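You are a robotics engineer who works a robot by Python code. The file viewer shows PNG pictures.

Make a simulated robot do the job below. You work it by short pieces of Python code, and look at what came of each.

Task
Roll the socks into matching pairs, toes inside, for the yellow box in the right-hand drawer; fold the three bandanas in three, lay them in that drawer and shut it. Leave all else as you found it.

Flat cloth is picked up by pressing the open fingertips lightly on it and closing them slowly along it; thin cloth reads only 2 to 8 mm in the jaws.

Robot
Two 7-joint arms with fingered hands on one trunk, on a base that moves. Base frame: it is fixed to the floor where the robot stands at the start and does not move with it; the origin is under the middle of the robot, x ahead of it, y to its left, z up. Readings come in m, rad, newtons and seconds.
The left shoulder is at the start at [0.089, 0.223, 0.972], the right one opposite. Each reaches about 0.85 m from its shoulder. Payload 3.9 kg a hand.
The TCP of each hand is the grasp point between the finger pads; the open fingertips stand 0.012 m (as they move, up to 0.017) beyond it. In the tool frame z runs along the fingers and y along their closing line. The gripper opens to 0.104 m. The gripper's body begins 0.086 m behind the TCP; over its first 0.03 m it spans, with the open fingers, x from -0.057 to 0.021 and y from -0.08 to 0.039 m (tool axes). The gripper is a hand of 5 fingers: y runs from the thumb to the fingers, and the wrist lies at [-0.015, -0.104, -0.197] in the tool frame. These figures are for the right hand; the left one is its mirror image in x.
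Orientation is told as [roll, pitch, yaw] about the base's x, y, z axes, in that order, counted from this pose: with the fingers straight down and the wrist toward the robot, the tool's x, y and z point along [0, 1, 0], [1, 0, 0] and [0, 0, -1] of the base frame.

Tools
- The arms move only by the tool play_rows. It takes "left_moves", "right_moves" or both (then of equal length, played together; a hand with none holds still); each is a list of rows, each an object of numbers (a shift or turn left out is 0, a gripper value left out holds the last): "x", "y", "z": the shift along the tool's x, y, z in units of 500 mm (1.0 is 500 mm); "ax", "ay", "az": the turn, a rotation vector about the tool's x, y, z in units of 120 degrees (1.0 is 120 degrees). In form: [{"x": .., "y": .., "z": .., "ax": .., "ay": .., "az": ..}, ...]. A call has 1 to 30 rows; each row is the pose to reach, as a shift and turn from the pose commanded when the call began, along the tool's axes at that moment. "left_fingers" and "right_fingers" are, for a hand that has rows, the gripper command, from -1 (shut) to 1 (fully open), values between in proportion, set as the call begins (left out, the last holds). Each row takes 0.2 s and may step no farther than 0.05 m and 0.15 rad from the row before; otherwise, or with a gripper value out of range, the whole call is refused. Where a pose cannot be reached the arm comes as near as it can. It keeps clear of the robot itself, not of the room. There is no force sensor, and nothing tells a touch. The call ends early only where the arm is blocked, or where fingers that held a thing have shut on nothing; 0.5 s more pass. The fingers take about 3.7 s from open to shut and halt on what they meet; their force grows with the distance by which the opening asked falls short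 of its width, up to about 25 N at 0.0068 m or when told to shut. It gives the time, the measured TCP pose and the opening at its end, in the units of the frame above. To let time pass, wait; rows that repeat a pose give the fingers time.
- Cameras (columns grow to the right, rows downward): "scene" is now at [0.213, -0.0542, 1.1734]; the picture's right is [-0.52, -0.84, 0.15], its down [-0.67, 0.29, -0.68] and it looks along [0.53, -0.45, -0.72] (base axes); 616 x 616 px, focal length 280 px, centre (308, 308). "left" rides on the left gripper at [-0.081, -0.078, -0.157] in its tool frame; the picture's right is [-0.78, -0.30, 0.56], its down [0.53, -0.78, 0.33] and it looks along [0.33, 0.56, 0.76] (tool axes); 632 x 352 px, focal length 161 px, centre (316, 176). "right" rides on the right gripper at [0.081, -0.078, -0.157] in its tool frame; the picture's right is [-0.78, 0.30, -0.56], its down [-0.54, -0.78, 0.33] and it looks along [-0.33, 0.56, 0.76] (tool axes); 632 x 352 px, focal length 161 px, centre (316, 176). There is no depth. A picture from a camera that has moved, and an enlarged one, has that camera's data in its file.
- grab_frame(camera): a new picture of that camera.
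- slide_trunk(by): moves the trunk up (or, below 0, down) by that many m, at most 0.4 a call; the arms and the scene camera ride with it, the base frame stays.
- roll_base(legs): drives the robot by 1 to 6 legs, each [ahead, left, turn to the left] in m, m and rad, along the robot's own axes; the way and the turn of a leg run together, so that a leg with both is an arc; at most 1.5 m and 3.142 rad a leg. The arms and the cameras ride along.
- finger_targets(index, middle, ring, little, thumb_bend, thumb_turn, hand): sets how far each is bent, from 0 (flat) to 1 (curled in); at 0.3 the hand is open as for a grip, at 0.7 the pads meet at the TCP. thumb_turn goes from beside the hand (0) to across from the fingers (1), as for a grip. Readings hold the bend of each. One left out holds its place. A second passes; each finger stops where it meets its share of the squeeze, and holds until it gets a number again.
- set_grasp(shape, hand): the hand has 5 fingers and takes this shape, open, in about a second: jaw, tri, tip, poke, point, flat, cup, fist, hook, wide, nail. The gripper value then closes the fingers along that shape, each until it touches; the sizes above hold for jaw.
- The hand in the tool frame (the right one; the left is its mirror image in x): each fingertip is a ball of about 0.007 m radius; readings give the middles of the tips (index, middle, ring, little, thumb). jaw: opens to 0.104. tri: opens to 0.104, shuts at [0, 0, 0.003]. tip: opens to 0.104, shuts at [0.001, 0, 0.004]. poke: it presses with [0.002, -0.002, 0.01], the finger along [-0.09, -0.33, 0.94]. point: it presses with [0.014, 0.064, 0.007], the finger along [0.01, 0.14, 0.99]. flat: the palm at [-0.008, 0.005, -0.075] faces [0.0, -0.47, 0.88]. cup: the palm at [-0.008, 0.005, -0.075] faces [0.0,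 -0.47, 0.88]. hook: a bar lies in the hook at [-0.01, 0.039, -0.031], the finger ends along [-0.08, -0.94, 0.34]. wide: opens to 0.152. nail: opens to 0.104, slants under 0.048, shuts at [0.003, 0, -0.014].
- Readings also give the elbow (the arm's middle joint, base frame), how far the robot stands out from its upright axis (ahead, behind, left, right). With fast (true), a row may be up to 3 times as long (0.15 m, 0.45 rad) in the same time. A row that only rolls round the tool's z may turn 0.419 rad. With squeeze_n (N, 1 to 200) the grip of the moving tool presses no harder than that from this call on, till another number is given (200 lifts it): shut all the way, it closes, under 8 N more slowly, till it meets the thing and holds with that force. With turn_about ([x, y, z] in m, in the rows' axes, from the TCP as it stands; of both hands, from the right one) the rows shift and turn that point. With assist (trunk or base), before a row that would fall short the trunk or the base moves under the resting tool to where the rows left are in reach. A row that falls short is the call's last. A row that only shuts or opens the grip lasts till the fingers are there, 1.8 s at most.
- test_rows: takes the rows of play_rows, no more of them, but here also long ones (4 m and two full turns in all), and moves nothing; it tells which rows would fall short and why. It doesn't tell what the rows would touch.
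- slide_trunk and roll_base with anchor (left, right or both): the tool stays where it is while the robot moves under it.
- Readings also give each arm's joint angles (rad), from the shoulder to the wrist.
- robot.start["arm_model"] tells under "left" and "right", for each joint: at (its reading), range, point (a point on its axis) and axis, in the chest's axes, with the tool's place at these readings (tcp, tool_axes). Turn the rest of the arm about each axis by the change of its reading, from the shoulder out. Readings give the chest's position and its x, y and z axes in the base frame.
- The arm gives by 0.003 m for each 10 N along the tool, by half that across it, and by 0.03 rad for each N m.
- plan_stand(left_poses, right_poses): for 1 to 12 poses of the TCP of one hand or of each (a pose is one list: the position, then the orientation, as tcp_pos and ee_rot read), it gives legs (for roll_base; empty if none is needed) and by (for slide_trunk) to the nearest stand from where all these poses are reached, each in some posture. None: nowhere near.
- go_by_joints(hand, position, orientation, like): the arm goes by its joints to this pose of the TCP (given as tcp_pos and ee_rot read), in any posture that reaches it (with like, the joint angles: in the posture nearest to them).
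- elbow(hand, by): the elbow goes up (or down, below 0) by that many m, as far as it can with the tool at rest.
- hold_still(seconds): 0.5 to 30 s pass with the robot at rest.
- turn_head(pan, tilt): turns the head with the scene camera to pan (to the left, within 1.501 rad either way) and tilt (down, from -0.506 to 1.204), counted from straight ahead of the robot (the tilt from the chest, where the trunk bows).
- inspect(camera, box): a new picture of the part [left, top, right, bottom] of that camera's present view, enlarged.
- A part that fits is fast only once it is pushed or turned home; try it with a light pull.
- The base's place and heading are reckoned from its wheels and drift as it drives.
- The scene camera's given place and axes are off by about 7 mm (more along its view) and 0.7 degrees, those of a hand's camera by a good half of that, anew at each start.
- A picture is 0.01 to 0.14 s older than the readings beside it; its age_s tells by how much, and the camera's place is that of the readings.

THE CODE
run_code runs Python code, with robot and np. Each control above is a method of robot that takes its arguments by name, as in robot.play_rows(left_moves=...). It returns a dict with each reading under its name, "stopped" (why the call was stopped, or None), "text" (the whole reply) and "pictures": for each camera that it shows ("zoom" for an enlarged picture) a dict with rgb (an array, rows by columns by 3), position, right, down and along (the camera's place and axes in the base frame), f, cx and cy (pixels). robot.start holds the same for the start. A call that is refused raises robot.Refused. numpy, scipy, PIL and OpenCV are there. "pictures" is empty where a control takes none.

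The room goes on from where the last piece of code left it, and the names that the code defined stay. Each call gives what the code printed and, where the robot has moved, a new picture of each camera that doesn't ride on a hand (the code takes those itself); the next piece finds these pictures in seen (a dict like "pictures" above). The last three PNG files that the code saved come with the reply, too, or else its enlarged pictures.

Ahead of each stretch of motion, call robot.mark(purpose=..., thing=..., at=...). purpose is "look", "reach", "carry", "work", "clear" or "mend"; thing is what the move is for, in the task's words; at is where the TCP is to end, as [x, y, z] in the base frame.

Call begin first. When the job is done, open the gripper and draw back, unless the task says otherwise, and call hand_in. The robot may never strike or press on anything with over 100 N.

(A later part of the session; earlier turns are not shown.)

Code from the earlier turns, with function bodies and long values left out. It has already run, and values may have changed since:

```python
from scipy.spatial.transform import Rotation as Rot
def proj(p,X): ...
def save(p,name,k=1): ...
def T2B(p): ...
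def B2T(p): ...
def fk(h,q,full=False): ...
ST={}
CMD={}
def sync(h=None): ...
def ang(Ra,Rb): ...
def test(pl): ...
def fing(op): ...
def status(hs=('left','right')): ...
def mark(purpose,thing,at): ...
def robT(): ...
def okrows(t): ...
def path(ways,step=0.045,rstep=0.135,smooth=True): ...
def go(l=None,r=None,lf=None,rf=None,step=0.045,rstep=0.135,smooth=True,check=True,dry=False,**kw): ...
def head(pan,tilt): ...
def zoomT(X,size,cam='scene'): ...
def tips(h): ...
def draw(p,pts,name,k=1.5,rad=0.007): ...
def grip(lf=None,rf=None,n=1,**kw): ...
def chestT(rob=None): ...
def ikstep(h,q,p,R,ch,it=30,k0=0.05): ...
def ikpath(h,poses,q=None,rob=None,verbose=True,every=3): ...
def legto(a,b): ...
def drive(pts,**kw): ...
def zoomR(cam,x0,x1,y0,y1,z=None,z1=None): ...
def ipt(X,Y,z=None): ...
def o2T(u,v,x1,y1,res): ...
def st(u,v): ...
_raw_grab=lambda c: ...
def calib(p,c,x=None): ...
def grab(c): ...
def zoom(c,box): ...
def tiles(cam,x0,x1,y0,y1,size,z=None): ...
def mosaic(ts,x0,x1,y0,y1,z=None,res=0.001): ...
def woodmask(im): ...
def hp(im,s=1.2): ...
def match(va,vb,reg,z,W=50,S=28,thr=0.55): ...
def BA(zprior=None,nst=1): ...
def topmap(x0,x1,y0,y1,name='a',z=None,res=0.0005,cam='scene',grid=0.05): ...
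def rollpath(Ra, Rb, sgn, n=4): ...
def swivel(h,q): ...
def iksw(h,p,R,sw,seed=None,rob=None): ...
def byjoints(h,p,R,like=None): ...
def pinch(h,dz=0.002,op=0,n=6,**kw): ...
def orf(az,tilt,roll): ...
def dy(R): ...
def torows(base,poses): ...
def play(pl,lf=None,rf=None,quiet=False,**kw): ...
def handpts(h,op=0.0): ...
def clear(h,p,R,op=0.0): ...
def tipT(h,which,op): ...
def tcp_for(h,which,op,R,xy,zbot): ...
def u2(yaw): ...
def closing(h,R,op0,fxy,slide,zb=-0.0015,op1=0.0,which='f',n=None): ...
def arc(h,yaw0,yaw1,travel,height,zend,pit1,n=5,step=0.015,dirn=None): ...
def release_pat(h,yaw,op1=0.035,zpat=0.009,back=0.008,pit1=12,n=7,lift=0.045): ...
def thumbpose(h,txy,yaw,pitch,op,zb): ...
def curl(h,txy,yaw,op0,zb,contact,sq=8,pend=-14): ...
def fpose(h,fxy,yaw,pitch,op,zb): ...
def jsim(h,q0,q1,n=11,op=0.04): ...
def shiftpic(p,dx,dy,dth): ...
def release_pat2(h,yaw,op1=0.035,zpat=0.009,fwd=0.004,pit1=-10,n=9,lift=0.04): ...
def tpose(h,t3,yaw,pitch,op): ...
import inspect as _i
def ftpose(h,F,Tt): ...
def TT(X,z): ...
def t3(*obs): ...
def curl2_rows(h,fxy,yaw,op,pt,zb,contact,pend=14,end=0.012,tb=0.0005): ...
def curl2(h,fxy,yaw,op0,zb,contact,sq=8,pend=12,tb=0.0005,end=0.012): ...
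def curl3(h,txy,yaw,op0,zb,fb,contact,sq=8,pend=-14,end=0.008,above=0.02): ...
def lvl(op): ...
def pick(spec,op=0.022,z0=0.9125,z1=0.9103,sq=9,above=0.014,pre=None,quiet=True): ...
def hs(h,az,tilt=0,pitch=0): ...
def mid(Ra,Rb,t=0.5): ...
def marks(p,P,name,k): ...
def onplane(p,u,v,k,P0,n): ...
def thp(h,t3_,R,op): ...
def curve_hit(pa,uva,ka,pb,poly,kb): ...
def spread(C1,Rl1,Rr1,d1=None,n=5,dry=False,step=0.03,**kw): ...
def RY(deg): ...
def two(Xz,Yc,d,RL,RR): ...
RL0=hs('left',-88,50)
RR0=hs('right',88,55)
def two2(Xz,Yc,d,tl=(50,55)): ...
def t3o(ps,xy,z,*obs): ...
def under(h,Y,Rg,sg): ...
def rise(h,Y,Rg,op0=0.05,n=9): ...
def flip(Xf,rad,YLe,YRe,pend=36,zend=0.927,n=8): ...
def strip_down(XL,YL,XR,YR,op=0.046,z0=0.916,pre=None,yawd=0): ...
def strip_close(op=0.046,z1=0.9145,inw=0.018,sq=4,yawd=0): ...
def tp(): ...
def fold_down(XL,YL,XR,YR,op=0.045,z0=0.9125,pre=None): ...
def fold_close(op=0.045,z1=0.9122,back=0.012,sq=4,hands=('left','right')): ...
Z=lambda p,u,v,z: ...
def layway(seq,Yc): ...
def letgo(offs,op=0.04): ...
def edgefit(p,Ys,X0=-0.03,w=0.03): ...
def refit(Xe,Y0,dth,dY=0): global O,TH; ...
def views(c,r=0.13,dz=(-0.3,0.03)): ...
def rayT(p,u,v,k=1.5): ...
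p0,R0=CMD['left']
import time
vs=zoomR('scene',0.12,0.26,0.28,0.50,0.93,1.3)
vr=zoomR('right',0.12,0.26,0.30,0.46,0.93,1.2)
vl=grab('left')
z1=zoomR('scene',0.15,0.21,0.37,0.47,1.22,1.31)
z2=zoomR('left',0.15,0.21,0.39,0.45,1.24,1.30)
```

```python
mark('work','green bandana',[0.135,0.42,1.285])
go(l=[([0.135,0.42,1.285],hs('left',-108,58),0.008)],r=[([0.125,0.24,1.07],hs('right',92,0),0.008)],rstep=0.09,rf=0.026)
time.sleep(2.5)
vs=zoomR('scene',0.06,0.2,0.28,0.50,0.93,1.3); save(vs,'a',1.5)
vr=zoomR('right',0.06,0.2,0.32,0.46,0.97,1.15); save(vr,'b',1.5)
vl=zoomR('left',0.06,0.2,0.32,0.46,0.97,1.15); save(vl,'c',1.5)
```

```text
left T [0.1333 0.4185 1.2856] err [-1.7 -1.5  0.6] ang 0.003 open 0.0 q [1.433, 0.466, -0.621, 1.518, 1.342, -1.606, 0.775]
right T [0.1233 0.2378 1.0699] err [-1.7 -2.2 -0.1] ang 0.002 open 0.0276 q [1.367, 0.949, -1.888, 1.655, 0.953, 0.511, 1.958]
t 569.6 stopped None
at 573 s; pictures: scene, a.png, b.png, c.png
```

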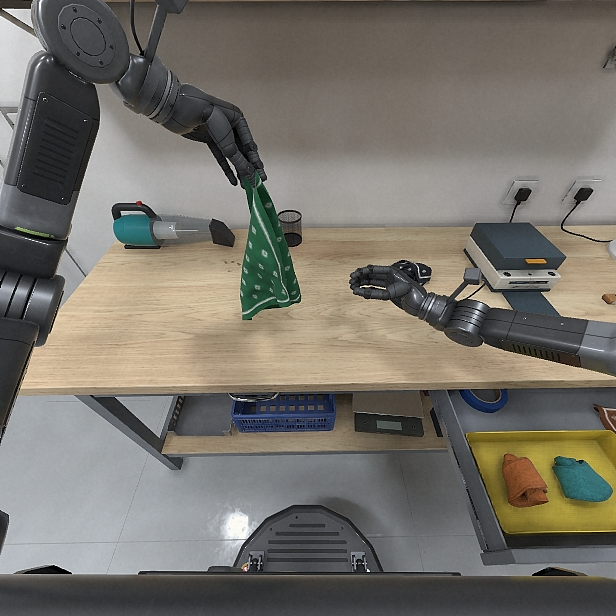

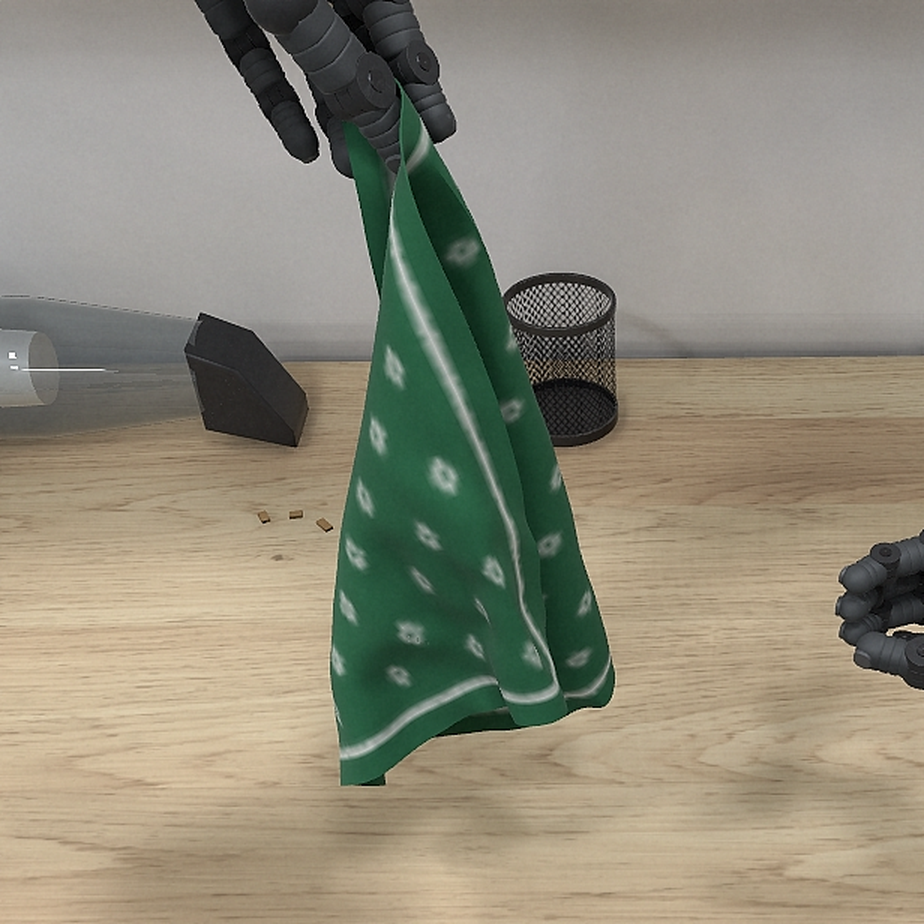

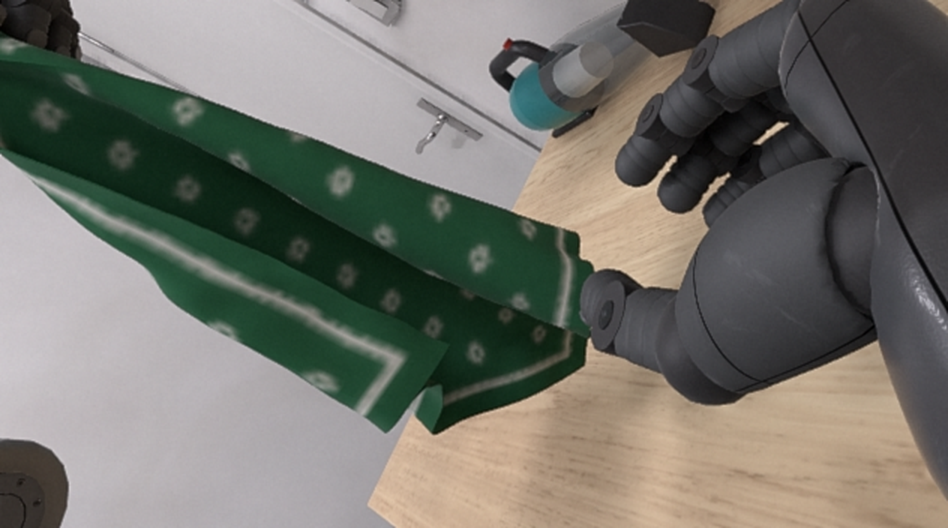

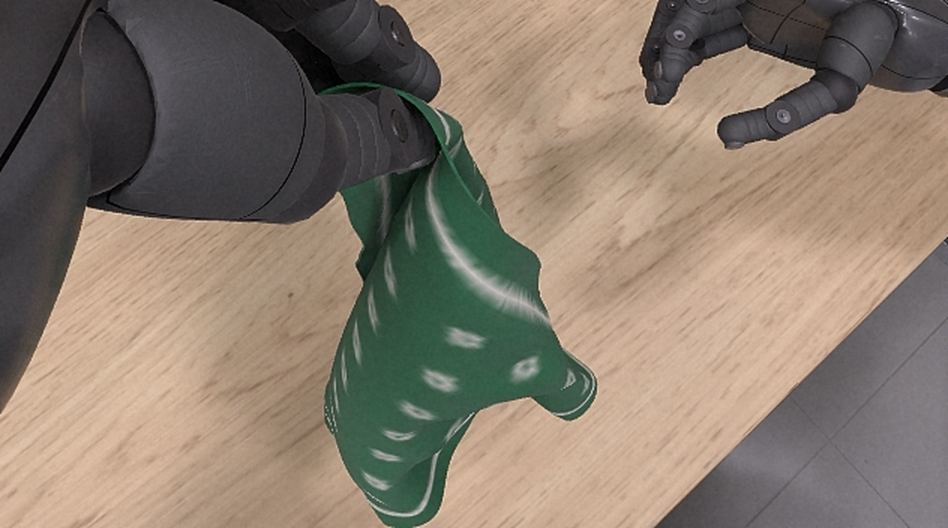

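```python
A,e=t3((vs,567,703,1.5),(vr,446,345,1.5)); print('A',A,e)
z1=zoomR('scene',A[0]-0.03,A[0]+0.03,A[1]-0.035,A[1]+0.04,A[2]-0.02,A[2]+0.06); save(z1,'a',1.5)
z2=zoomR('right',A[0]-0.04,A[0]+0.06,A[1]-0.01,A[1]+0.02,A[2]-0.04,A[2]+0.06); save(z2,'b',1.5)
z3=zoomR('left',A[0]-0.04,A[0]+0.05,A[1]-0.04,A[1]+0.04,A[2]-0.02,A[2]+0.03); save(z3,'c',1.5)
```

```text
A [0.0888 0.3731 1.0632] [0.0068 0.0068]
at 573 s; pictures: a.png, b.png, c.png
```

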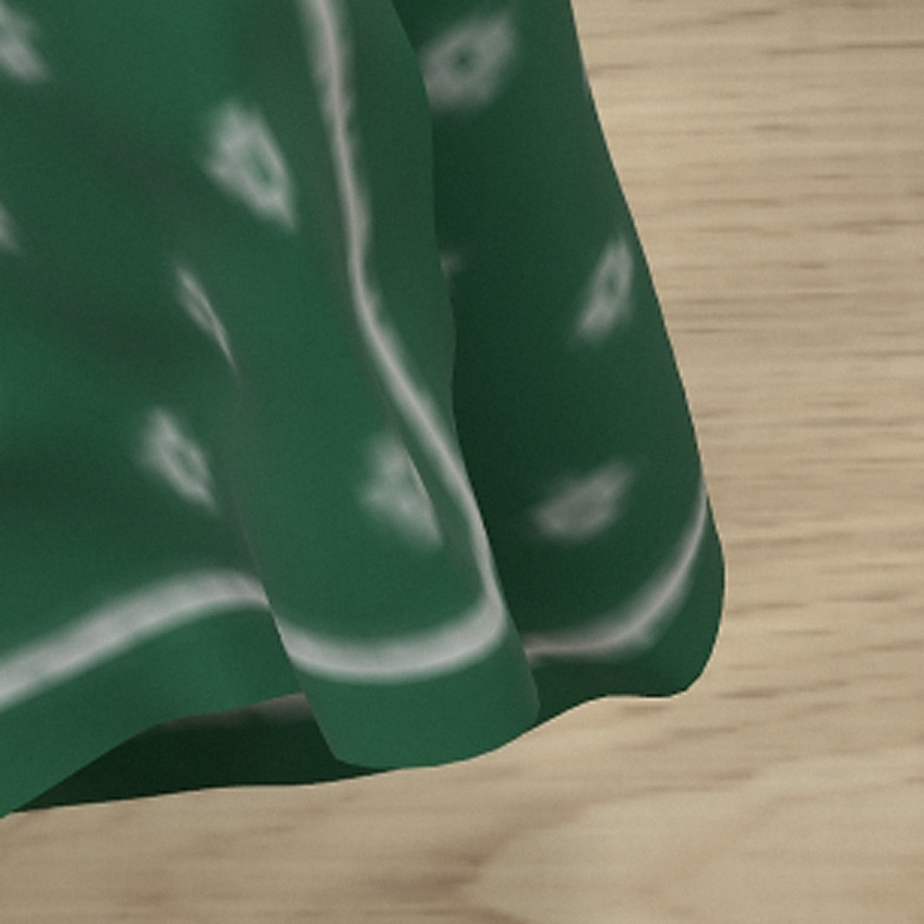

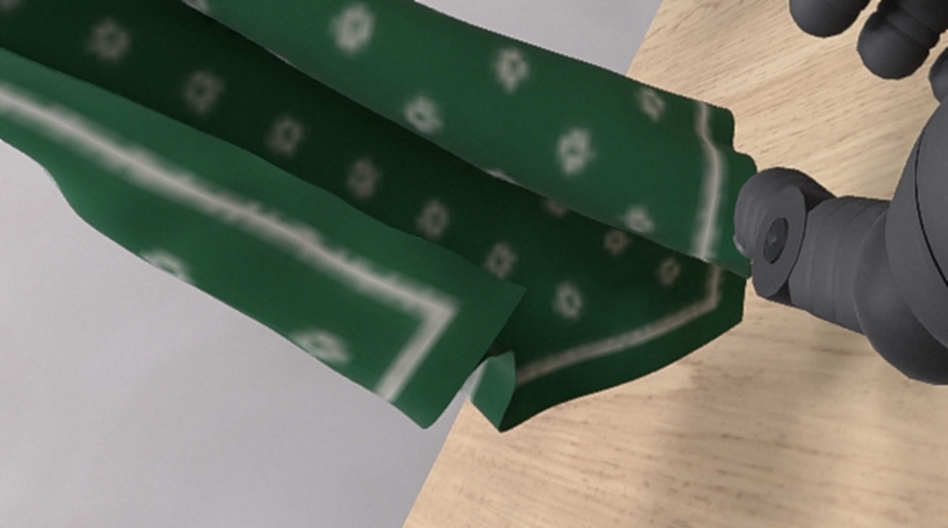

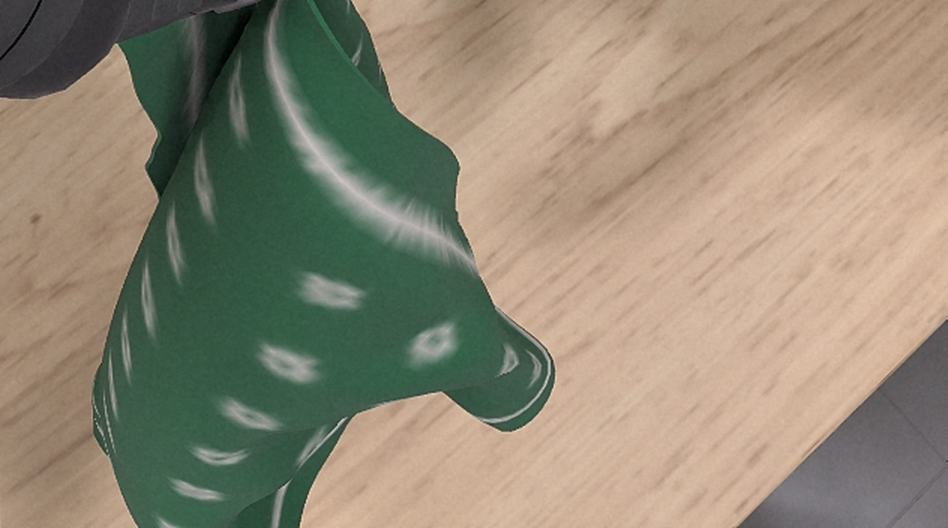

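```python
print('dot1',t3((z1,400,490,1.5),(z2,322,348,1.5)),'dot2',t3((z1,250,165,1.5),(z2,165,265,1.5)))
hem=[(335,757),(370,767),(430,765),(500,748),(537,715),(535,690)]
print('hem',curve_hit(z2,(427,428),1.5,z1,hem,1.5),curve_hit(z2,(460,392),1.5,z1,hem,1.5),curve_hit(z2,(490,345),1.5,z1,hem,1.5))
wl=[(290,645),(350,665),(430,655),(480,635),(497,605),(480,540),(450,465),(400,380),(362,300),(345,160),(325,10)]
for uv in((385,397),(420,350),(450,307),(380,277),(300,238),(200,190),(100,143)): print('white',uv,curve_hit(z2,uv,1.5,z1,wl,1.5))
ed=[(455,410),(455,330),(435,220),(430,110),(395,0)]
for uv in((400,230),(300,177),(200,130),(100,88)): print('edge',uv,curve_hit(z2,uv,1.5,z1,ed,1.5))
o,d=rayT(z2,526,288)
for t in np.arange(0.28,0.35,0.01): x=o+t*d; print(x.round(4),(proj(z1,T2B(x[None]))[0]*1.5).round(),(proj(z3,T2B(x[None]))[0]*1.5).round())
print('lobe dots',t3((z1,605,290,1.5),(z2,574,150,1.5)),t3((z1,582,503,1.5),(z2,637,220,1.5)),t3((z1,468,62,1.5),(z2,422,115,1.5)))
```

```text
dot1 (array([0.0641, 0.3838, 1.1046]), array([0.0008, 0.0008])) dot2 (array([0.0677, 0.3958, 1.1453]), array([0.0002, 0.0002]))
hem (array([0.056 , 0.3822, 1.0716]), np.float64(13.4)) (array([0.0657, 0.3716, 1.0708]), np.float64(0.3)) (array([0.0782, 0.3728, 1.0689]), np.float64(43.5))
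white (385, 397) (array([0.0588, 0.3817, 1.0848]), np.float64(15.9))
white (420, 350) (array([0.071 , 0.3756, 1.0838]), np.float64(0.5))
white (450, 307) (array([0.083 , 0.378 , 1.0816]), np.float64(0.9))
white (380, 277) (array([0.0833, 0.3835, 1.1003]), np.float64(0.5))
white (300, 238) (array([0.0844, 0.3882, 1.122 ]), np.float64(0.4))
white (200, 190) (array([0.0851, 0.3891, 1.1483]), np.float64(1.2))
white (100, 143) (array([0.0851, 0.3853, 1.1726]), np.float64(185.7))
edge (400, 230) (array([0.0949, 0.3797, 1.1024]), np.float64(0.9))
edge (300, 177) (array([0.0964, 0.3808, 1.1305]), np.float64(1.0))
edge (200, 130) (array([0.0965, 0.3813, 1.1562]), np.float64(106.3))
edge (100, 88) (array([0.0947, 0.3763, 1.179 ]), np.float64(294.3))
[0.09   0.3438 1.0747] [793. 531.] [555. 196.]
[0.0914 0.3534 1.0722] [706. 540.] [523. 217.]
[0.0927 0.3629 1.0696] [621. 549.] [491. 237.]
[0.0941 0.3725 1.0671] [536. 558.] [459. 257.]
[0.0955 0.3821 1.0645] [452. 567.] [427. 278.]
[0.0969 0.3916 1.062 ] [368. 576.] [396. 298.]
[0.0982 0.4012 1.0594] [286. 584.] [364. 318.]
lobe dots (array([0.1304, 0.3651, 1.0744]), array([0.0004, 0.0004])) (array([0.1224, 0.3686, 1.0482]), array([0.0005, 0.0005])) (array([0.1235, 0.3785, 1.1131]), array([0.0005, 0.0005]))
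at 573 s; pictures: none, as the robot has not moved
```

```python
Rr=hs('right',114,-12); P=np.array([0.0835,0.388,1.091])
R=[(P+[0.016,-0.05,-0.008],Rr,0.03),(P+[0.008,-0.018,-0.003],Rr,0.012),(P,Rr,0.008)]
ikpath('right',path({'right':R})['right'],every=3)
mark('reach','green bandana',P)
go(r=R); print(B2T(np.array(tips('right'))).round(4))
time.sleep(0.5)
z1=zoomR('scene',0.05,0.13,0.33,0.43,1.05,1.14); save(z1,'a',1.5)
z2=zoomR('right',0.05,0.14,0.36,0.41,1.05,1.14); save(z2,'b',1.5)
z3=zoomR('left',0.04,0.15,0.33,0.43,1.06,1.1); save(z3,'c',1.5)
```

```text
0 [0.119 0.263 1.073] [ 1.38  0.86 -1.92  1.56  0.85  0.63  2.11] err 0.000 0.000 elbow [-0.16 -0.11  1.19] d 0.48
3 [0.099 0.342 1.084] [ 1.35  0.62 -1.93  1.39  0.75  0.84  2.32] err 0.000 0.000 elbow [-0.11 -0.05  1.18] d 0.51
6 [0.09  0.374 1.089] [ 1.33  0.59 -1.88  1.44  0.77  0.75  2.27] err 0.000 0.000 elbow [-0.11 -0.04  1.17] d 0.50
8 [0.084 0.388 1.091] [ 1.32  0.58 -1.85  1.47  0.78  0.71  2.24] err 0.000 0.000 elbow [-0.11 -0.04  1.17] d 0.49
right T [0.0818 0.3872 1.0914] err [-1.7 -0.8  0.4] ang 0.002 open 0.0276 q [1.37, 0.571, -1.932, 1.487, 0.867, 0.738, 2.187]
t 574.7 stopped None
[[0.0984 0.3979 1.0982]
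 [0.0964 0.4009 1.0812]
 [0.0979 0.4008 1.0651]
 [0.1036 0.3935 1.0477]
 [0.0606 0.3811 1.0922]]
at 577 s; pictures: scene, a.png, b.png, c.png
```

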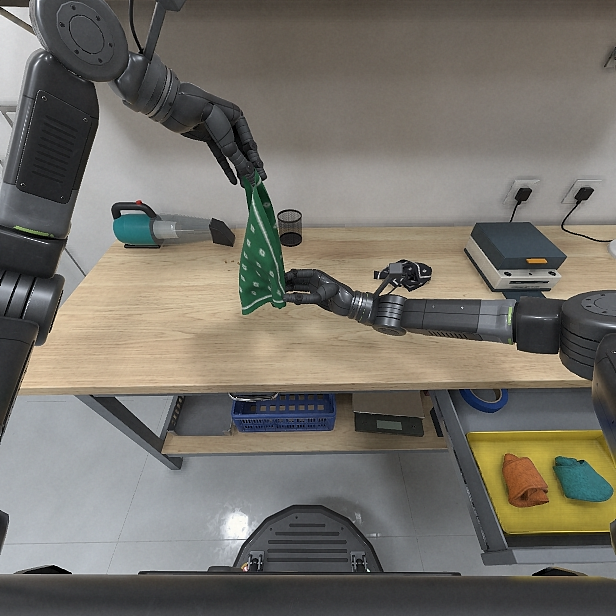

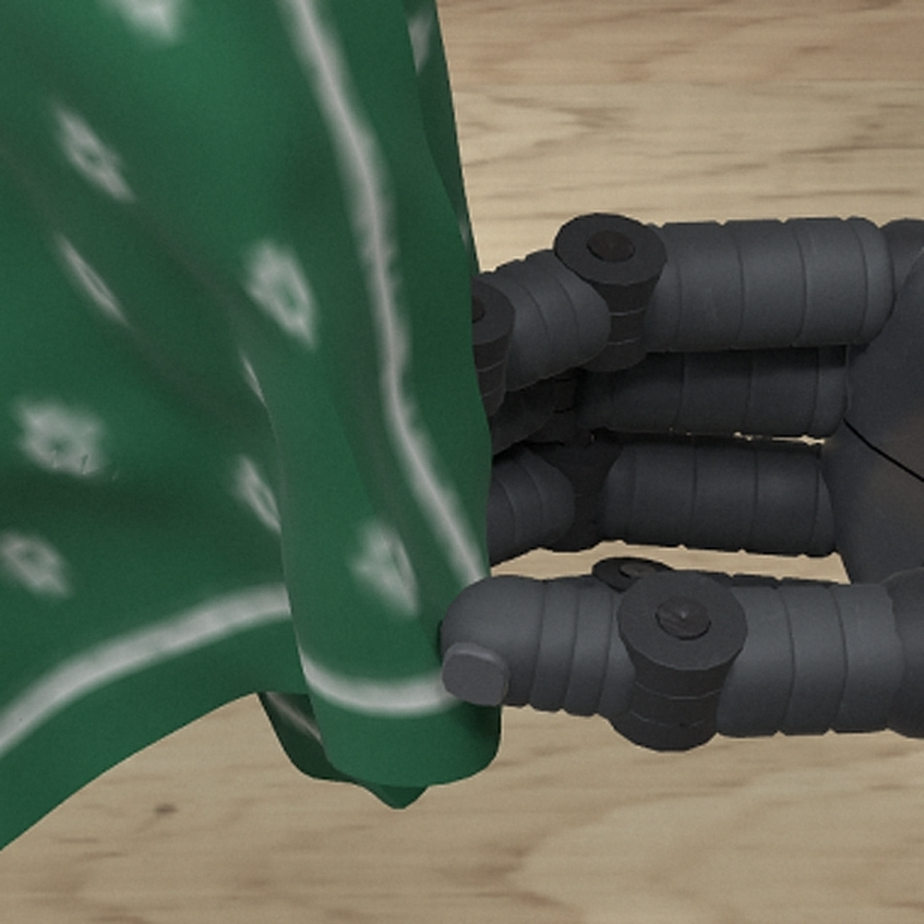

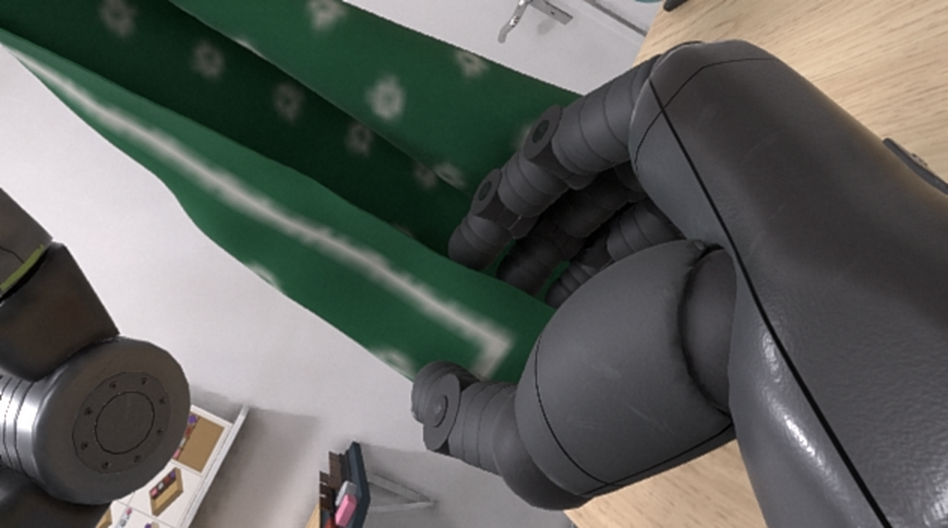

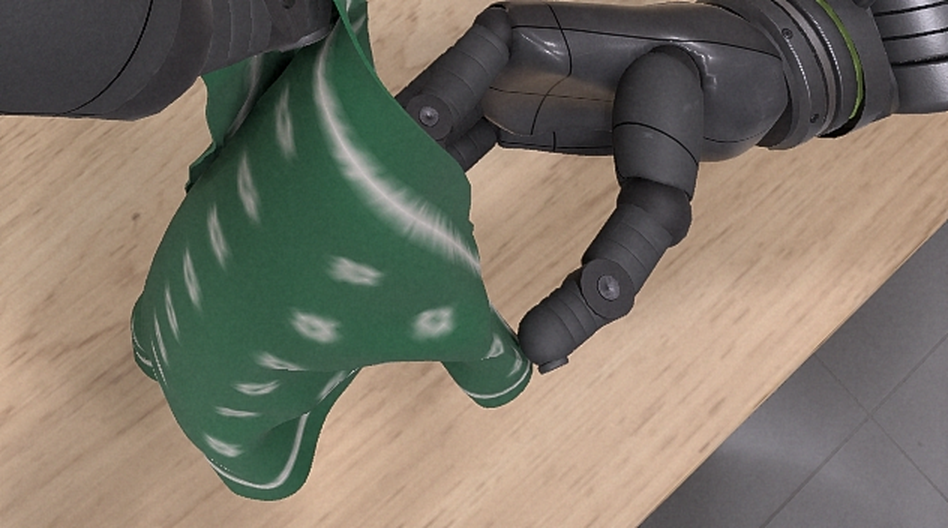

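```python
p0,R0=CMD['right']; e=np.array([-0.009,0.004,0])
play({'right':[(p0+e*min(1,(i+1)/5)+np.array([0,0.002,0])*(i<4),R0) for i in range(7)]},rf=0,squeeze_n=4)
z1=zoomR('scene',0.05,0.13,0.33,0.43,1.05,1.14); save(z1,'a',1.5)
z2=zoomR('right',0.05,0.12,0.36,0.41,1.05,1.13); save(z2,'b',1.5)
z3=zoomR('left',0.04,0.15,0.33,0.43,1.06,1.1); save(z3,'c',1.5)
```

```text
right T [0.0733 0.3911 1.0911] err [-1.2 -0.9  0.1] ang 0.002 open 0.0 q [1.36, 0.579, -1.918, 1.524, 0.878, 0.714, 2.155]
t 578.4 stopped None
at 579 s; pictures: scene, a.png, b.png, c.png
```

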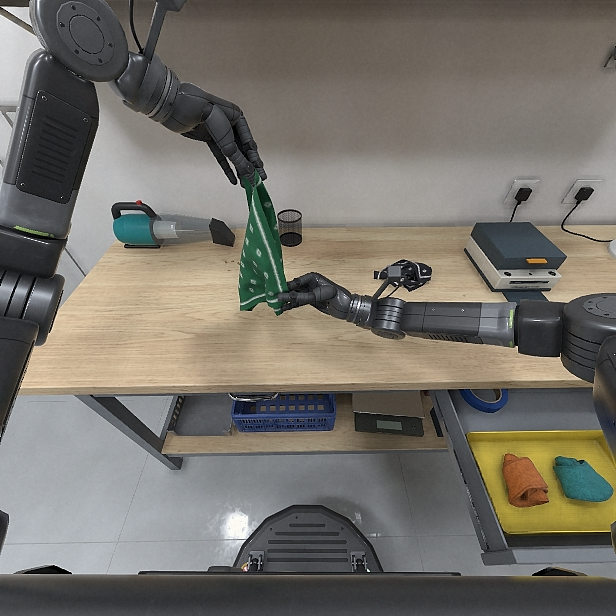

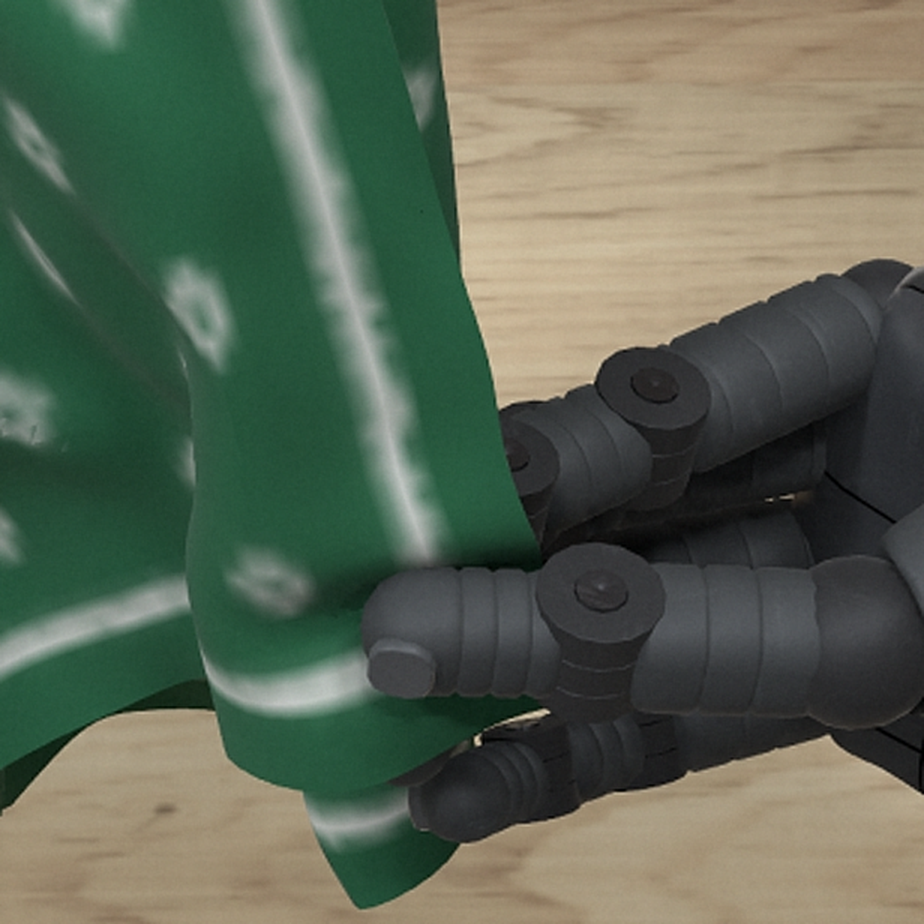

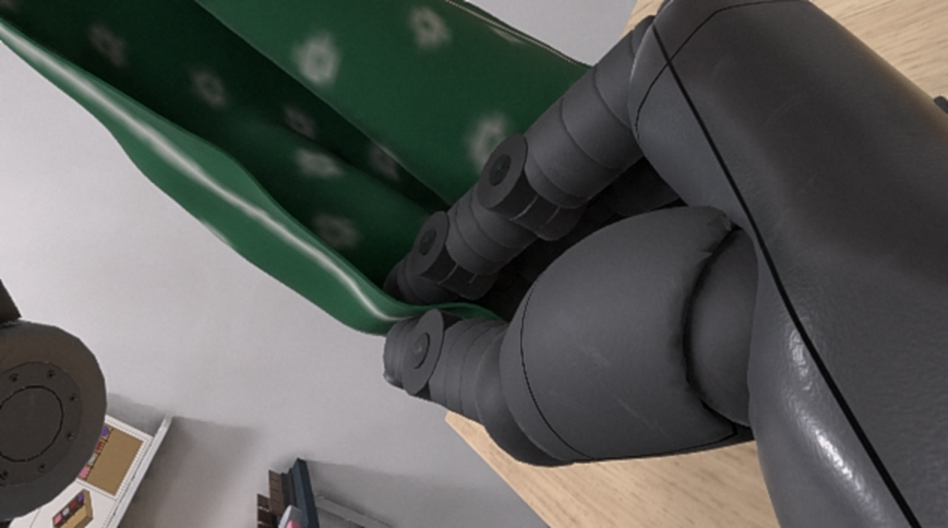

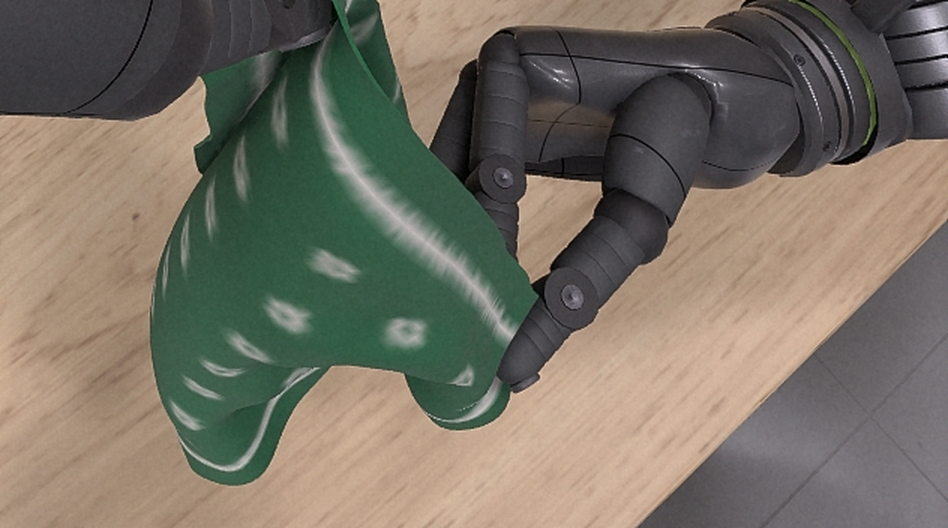

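```python
Yc=0.35
mark('work','green bandana',[0.10,Yc+0.107,1.19])
print(RL0.round(2),hs('left',-85,50).round(2),RR0.round(2),hs('right',85,55).round(2))
spread([0.10,Yc,1.19],hs('left',-85,50),hs('right',85,55),0.214,step=0.028)
time.sleep(1.0)
z1=zoomR('scene',0.06,0.14,0.18,0.52,0.92,1.23); save(z1,'a',1.5)
z2=grab('right'); save(z2,'b',1.5)
z3=grab('left'); save(z3,'c',1.5)
```

```text
[[-0.03  1.    0.02]
 [ 0.77  0.03 -0.64]
 [-0.64  0.   -0.77]] [[-0.07  1.    0.06]
 [ 0.76  0.09 -0.64]
 [-0.64  0.   -0.77]] [[ 0.03  1.    0.02]
 [ 0.82 -0.03  0.57]
 [ 0.57  0.   -0.82]] [[ 0.07  1.    0.05]
 [ 0.82 -0.09  0.57]
 [ 0.57  0.   -0.82]]
10 rows: ['right hand would fall short: row 8, 9, 10 (row 8: joint 3, 7 at its end (1 is at the shoulder); short by 0.011 m and 0.07 rad; another posture of the arm reaches the last pose; with assist the robot looks for a place from which the rows are in reach)']
at 579 s; pictures: scene, a.png, b.png, c.png
```

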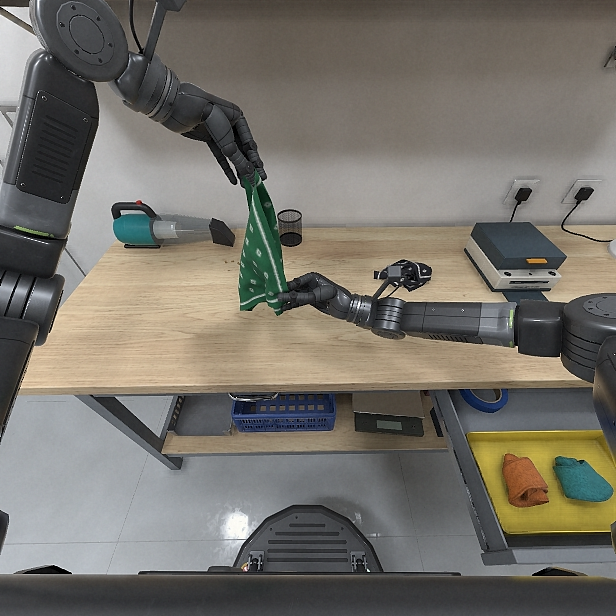

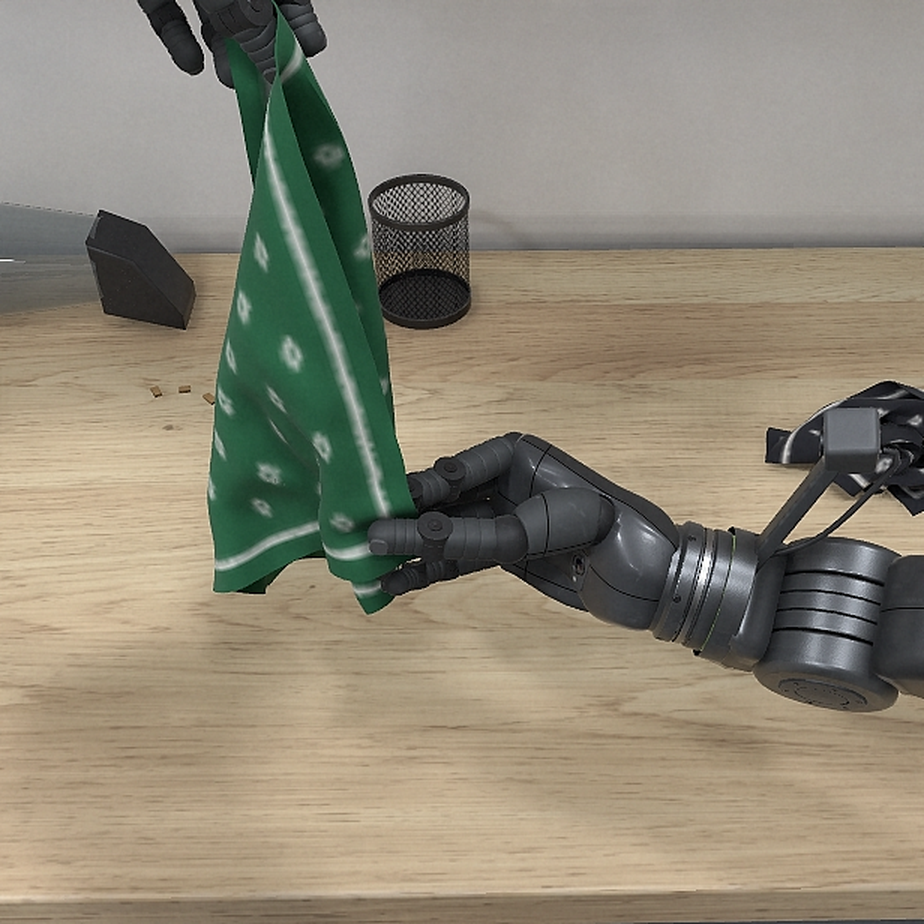

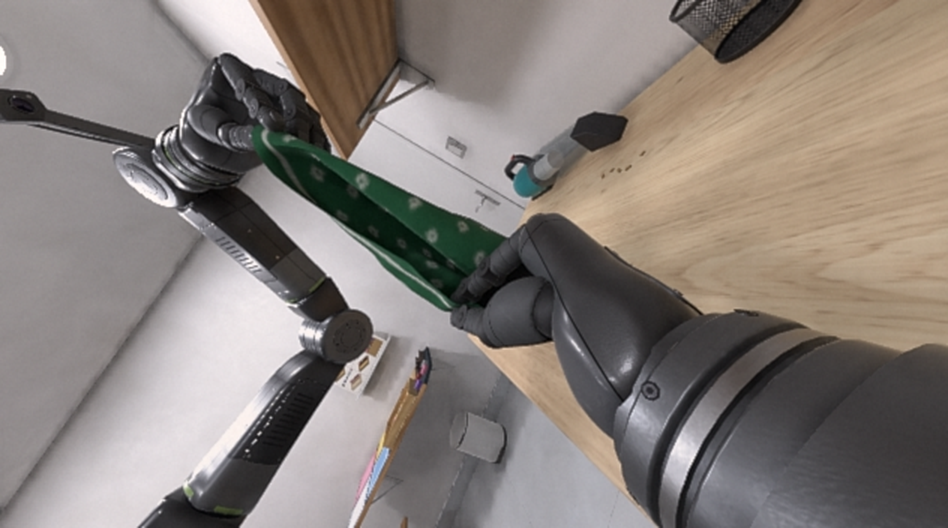

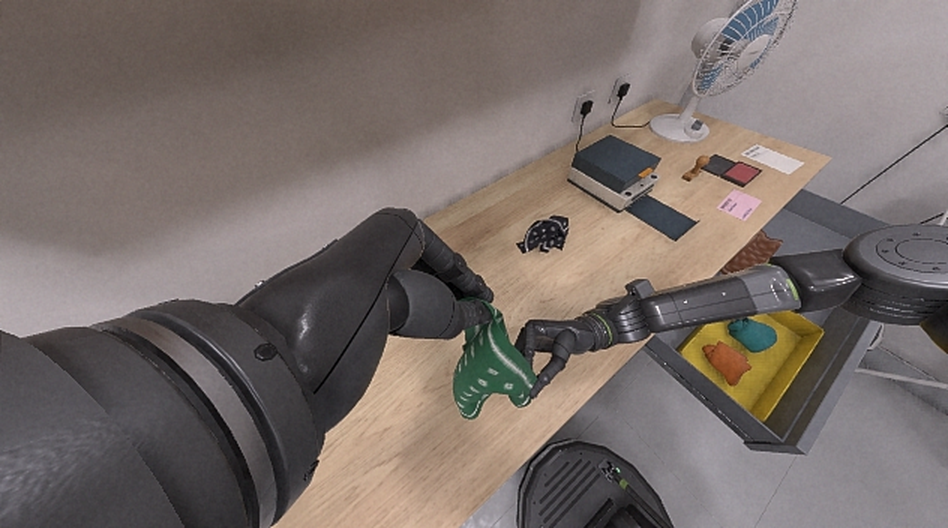

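```python
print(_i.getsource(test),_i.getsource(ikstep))
def spreadW(C1,Rl1,Rrs,d1,step=0.028):
    n=len(Rrs); pL,RL=CMD['left']; pR,RR=CMD['right']; v0=pL-pR; d0=np.linalg.norm(v0); C0=(pL+pR)/2
    rv=Rot.align_vectors([[0,1,0]],[v0/d0])[0].as_rotvec(); L=[];Rr=[]
    for i in range(1,n+1):
        t=i/n; v=Rot.from_rotvec(rv*t).apply(v0/d0)*(d0+(d1-d0)*t-0.012*np.sin(np.pi*t)); C=C0+(np.array(C1)-C0)*t
        L.append((C+v/2,mid(RL,Rl1,t),step)); Rr.append((C-v/2,Rrs[i-1],step))
    return L,Rr
for nm,aa in dict(a=[(95,-12),(75,-5),(65,10),(72,32),(85,55)],b=[(90,-15),(68,-12),(55,5),(68,30),(85,55)],c=[(100,-20),(85,-20),(80,0),(82,28),(85,55)],d=[(90,0),(65,12),(55,25),(70,42),(85,55)]).items():
    L,R=spreadW([0.12,Yc,1.19],hs('left',-85,50),[hs('right',*x) for x in aa],0.214)
    print(nm); ikpath('right',path({'left':L,'right':R})['right'],every=4); go(l=L,r=R,dry=True)
```

```text
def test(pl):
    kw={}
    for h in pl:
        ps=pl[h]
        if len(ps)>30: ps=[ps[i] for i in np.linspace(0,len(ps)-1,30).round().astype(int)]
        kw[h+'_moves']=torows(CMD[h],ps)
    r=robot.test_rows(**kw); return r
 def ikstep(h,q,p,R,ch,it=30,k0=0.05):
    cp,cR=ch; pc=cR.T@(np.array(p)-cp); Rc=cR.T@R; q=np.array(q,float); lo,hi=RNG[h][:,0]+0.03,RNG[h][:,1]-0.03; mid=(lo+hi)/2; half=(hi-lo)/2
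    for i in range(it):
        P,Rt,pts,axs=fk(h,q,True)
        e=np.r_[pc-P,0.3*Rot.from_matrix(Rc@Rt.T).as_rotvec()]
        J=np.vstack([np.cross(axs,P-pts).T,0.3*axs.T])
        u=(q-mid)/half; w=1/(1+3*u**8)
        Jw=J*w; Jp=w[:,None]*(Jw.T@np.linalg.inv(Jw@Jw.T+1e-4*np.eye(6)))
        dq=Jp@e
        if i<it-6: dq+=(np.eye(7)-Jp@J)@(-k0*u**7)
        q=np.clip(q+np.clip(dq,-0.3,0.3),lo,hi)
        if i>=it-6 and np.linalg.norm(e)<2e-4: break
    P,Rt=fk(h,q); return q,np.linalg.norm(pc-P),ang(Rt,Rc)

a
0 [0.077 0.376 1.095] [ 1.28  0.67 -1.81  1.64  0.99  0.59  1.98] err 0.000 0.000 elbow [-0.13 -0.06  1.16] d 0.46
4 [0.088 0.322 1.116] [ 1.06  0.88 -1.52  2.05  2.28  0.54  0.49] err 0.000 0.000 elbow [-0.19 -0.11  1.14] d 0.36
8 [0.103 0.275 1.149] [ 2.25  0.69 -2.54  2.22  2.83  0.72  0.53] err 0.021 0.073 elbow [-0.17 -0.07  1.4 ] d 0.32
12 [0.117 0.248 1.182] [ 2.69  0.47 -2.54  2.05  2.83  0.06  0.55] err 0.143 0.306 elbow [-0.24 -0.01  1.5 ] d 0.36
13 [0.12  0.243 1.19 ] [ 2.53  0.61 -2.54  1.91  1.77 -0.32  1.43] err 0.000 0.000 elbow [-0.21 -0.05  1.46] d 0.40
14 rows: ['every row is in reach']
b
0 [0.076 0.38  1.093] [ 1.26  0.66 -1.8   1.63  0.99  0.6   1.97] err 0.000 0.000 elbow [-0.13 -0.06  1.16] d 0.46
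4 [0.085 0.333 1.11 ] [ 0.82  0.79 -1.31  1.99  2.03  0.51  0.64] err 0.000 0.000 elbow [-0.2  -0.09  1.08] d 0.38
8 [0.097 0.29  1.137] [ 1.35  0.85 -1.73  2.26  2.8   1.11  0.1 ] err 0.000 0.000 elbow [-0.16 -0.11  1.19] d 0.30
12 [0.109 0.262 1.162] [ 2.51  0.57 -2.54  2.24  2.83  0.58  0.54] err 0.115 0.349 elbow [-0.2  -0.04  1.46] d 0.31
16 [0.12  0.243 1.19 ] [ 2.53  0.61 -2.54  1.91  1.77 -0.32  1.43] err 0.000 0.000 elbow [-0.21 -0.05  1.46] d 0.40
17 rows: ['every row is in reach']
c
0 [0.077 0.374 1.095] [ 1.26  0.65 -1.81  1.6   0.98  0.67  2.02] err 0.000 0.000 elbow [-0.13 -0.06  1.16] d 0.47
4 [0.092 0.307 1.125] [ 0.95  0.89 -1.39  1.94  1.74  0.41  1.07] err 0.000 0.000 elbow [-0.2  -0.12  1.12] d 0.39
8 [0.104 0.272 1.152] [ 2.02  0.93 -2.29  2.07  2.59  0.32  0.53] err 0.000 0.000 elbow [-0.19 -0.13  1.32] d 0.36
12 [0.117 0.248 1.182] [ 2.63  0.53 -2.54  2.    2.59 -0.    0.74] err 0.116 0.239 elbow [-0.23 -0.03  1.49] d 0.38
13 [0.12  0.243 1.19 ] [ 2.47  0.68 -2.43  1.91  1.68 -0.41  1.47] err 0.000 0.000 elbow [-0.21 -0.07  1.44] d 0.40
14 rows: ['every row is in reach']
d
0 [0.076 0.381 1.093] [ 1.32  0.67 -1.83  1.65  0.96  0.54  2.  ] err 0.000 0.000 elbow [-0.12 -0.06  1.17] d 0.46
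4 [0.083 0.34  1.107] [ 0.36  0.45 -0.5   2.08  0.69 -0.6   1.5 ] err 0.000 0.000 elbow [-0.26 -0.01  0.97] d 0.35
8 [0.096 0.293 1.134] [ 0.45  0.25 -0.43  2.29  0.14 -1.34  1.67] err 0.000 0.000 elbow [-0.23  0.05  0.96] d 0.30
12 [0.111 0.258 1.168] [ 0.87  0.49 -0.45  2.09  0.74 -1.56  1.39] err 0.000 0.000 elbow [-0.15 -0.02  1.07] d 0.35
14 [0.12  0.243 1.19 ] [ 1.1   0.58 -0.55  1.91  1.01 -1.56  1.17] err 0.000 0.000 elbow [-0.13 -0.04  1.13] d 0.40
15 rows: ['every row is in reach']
at 579 s; pictures: scene
```

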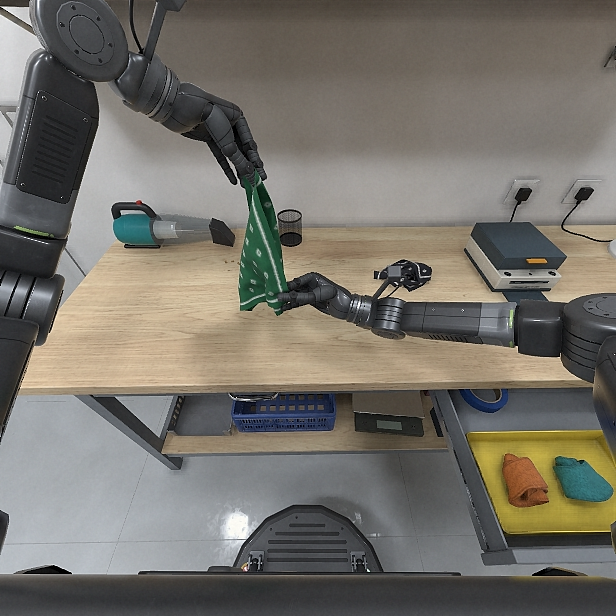

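```python
def jtrace(h,poses,sub=2):
    q=np.array(ST[h+'_joint angles']); ch=chestT(); Q=[q]; prev=CMD[h]; err=0; el=[]
    for p_,R_ in poses:
        for s in range(1,sub+1):
            q,ep,er=ikstep(h,q,prev[0]+(p_-prev[0])*s/sub,mid(prev[1],R_,s/sub),ch,it=8); err=max(err,ep+0.3*er)
        Q.append(q); prev=(p_,R_); el.append(ch[0]+ch[1]@fk(h,q,True)[2][3])
    return np.array(Q),err,np.array(el)
res=[]
for a1,t1 in[(100,-5),(95,0),(90,0),(95,5),(88,5),(100,8),(90,12)]:
  for a2,t2 in[(80,10),(72,12),(72,20),(80,22),(64,18)]:
    aa=[(a1,t1),(a2,t2),((a2*2+85)/3,t2+(55-t2)/3),((a2+170)/3,t2+(55-t2)*2/3),(85,55)]
    L,R=spreadW([0.12,Yc,1.19],hs('left',-85,50),[hs('right',*x) for x in aa],0.214)
    Q,err,el=jtrace('right',path({'left':L,'right':R})['right'])
    res.append((np.abs(np.diff(Q,axis=0)).sum(),a1,t1,a2,t2,err,np.abs(np.diff(Q,axis=0)).max(),el[:,2].min(),Q[-1].round(2)))
for r in sorted(res,key=lambda r:r[0])[:10]: print(np.round(r[:8],2),r[8])
```

```text
[  7.61 100.     8.    80.    22.     0.     0.34   1.11] [ 1.49  0.84 -1.13  1.91  1.25 -1.17  1.35]
[ 8.17 90.   12.   80.   22.    0.    0.45  1.06] [ 1.35  0.79 -0.94  1.91  1.19 -1.28  1.31]
[ 8.3  95.    5.   80.   22.    0.    0.51  1.06] [ 1.33  0.78 -0.92  1.91  1.18 -1.3   1.3 ]
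[  8.65 100.    -5.    80.    22.     0.     0.6    1.06] [ 1.3   0.76 -0.88  1.91  1.16 -1.32  1.29]
[  8.85 100.     8.    80.    10.     0.     0.44   1.05] [ 1.4   0.81 -1.01  1.91  1.21 -1.24  1.33]
[ 8.91 95.    0.   80.   22.    0.    0.52  1.05] [ 1.28  0.75 -0.85  1.91  1.15 -1.34  1.28]
[ 8.95 95.    5.   80.   10.    0.    0.58  1.03] [ 1.3   0.76 -0.88  1.91  1.16 -1.32  1.29]
[ 9.03 90.   12.   80.   10.    0.    0.44  1.04] [ 1.35  0.79 -0.95  1.91  1.19 -1.28  1.31]
[  9.16 100.     8.    72.    20.     0.     0.46   1.06] [ 1.36  0.8  -0.96  1.91  1.19 -1.27  1.31]
[ 9.21 95.    0.   80.   10.    0.    0.64  1.02] [ 1.26  0.73 -0.82  1.91  1.14 -1.37  1.27]
at 579 s; pictures: none, as the robot has not moved
```

```python
a1,t1,a2,t2=98,9,80,22
aa=[(a1,t1),(a2,t2),((a2*2+85)/3,t2+(55-t2)/3),((a2+170)/3,t2+(55-t2)*2/3),(85,55)]
L,R=spreadW([0.12,Yc,1.19],hs('left',-85,50),[hs('right',*x) for x in aa],0.214)
go(l=L,r=R,rstep=0.11)
time.sleep(1.0)
z1=zoomR('scene',0.08,0.16,0.18,0.52,0.92,1.23); save(z1,'a',1.5)
z2=grab('right'); save(z2,'b',1.5)
z3=grab('left'); save(z3,'c',1.5)
```

```text
left T [0.1187 0.4558 1.1904] err [-1.3 -1.2  0.4] ang 0.004 open 0.0 q [1.063, 0.682, -0.567, 1.962, 1.068, -1.436, 1.246]
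right T [0.1178 0.242  1.1901] err [-2.2 -1.   0.1] ang 0.004 open 0.0 q [1.452, 0.836, -1.087, 1.92, 1.232, -1.199, 1.354]
t 582.1 stopped None
at 584 s; pictures: scene, a.png, b.png, c.png
```

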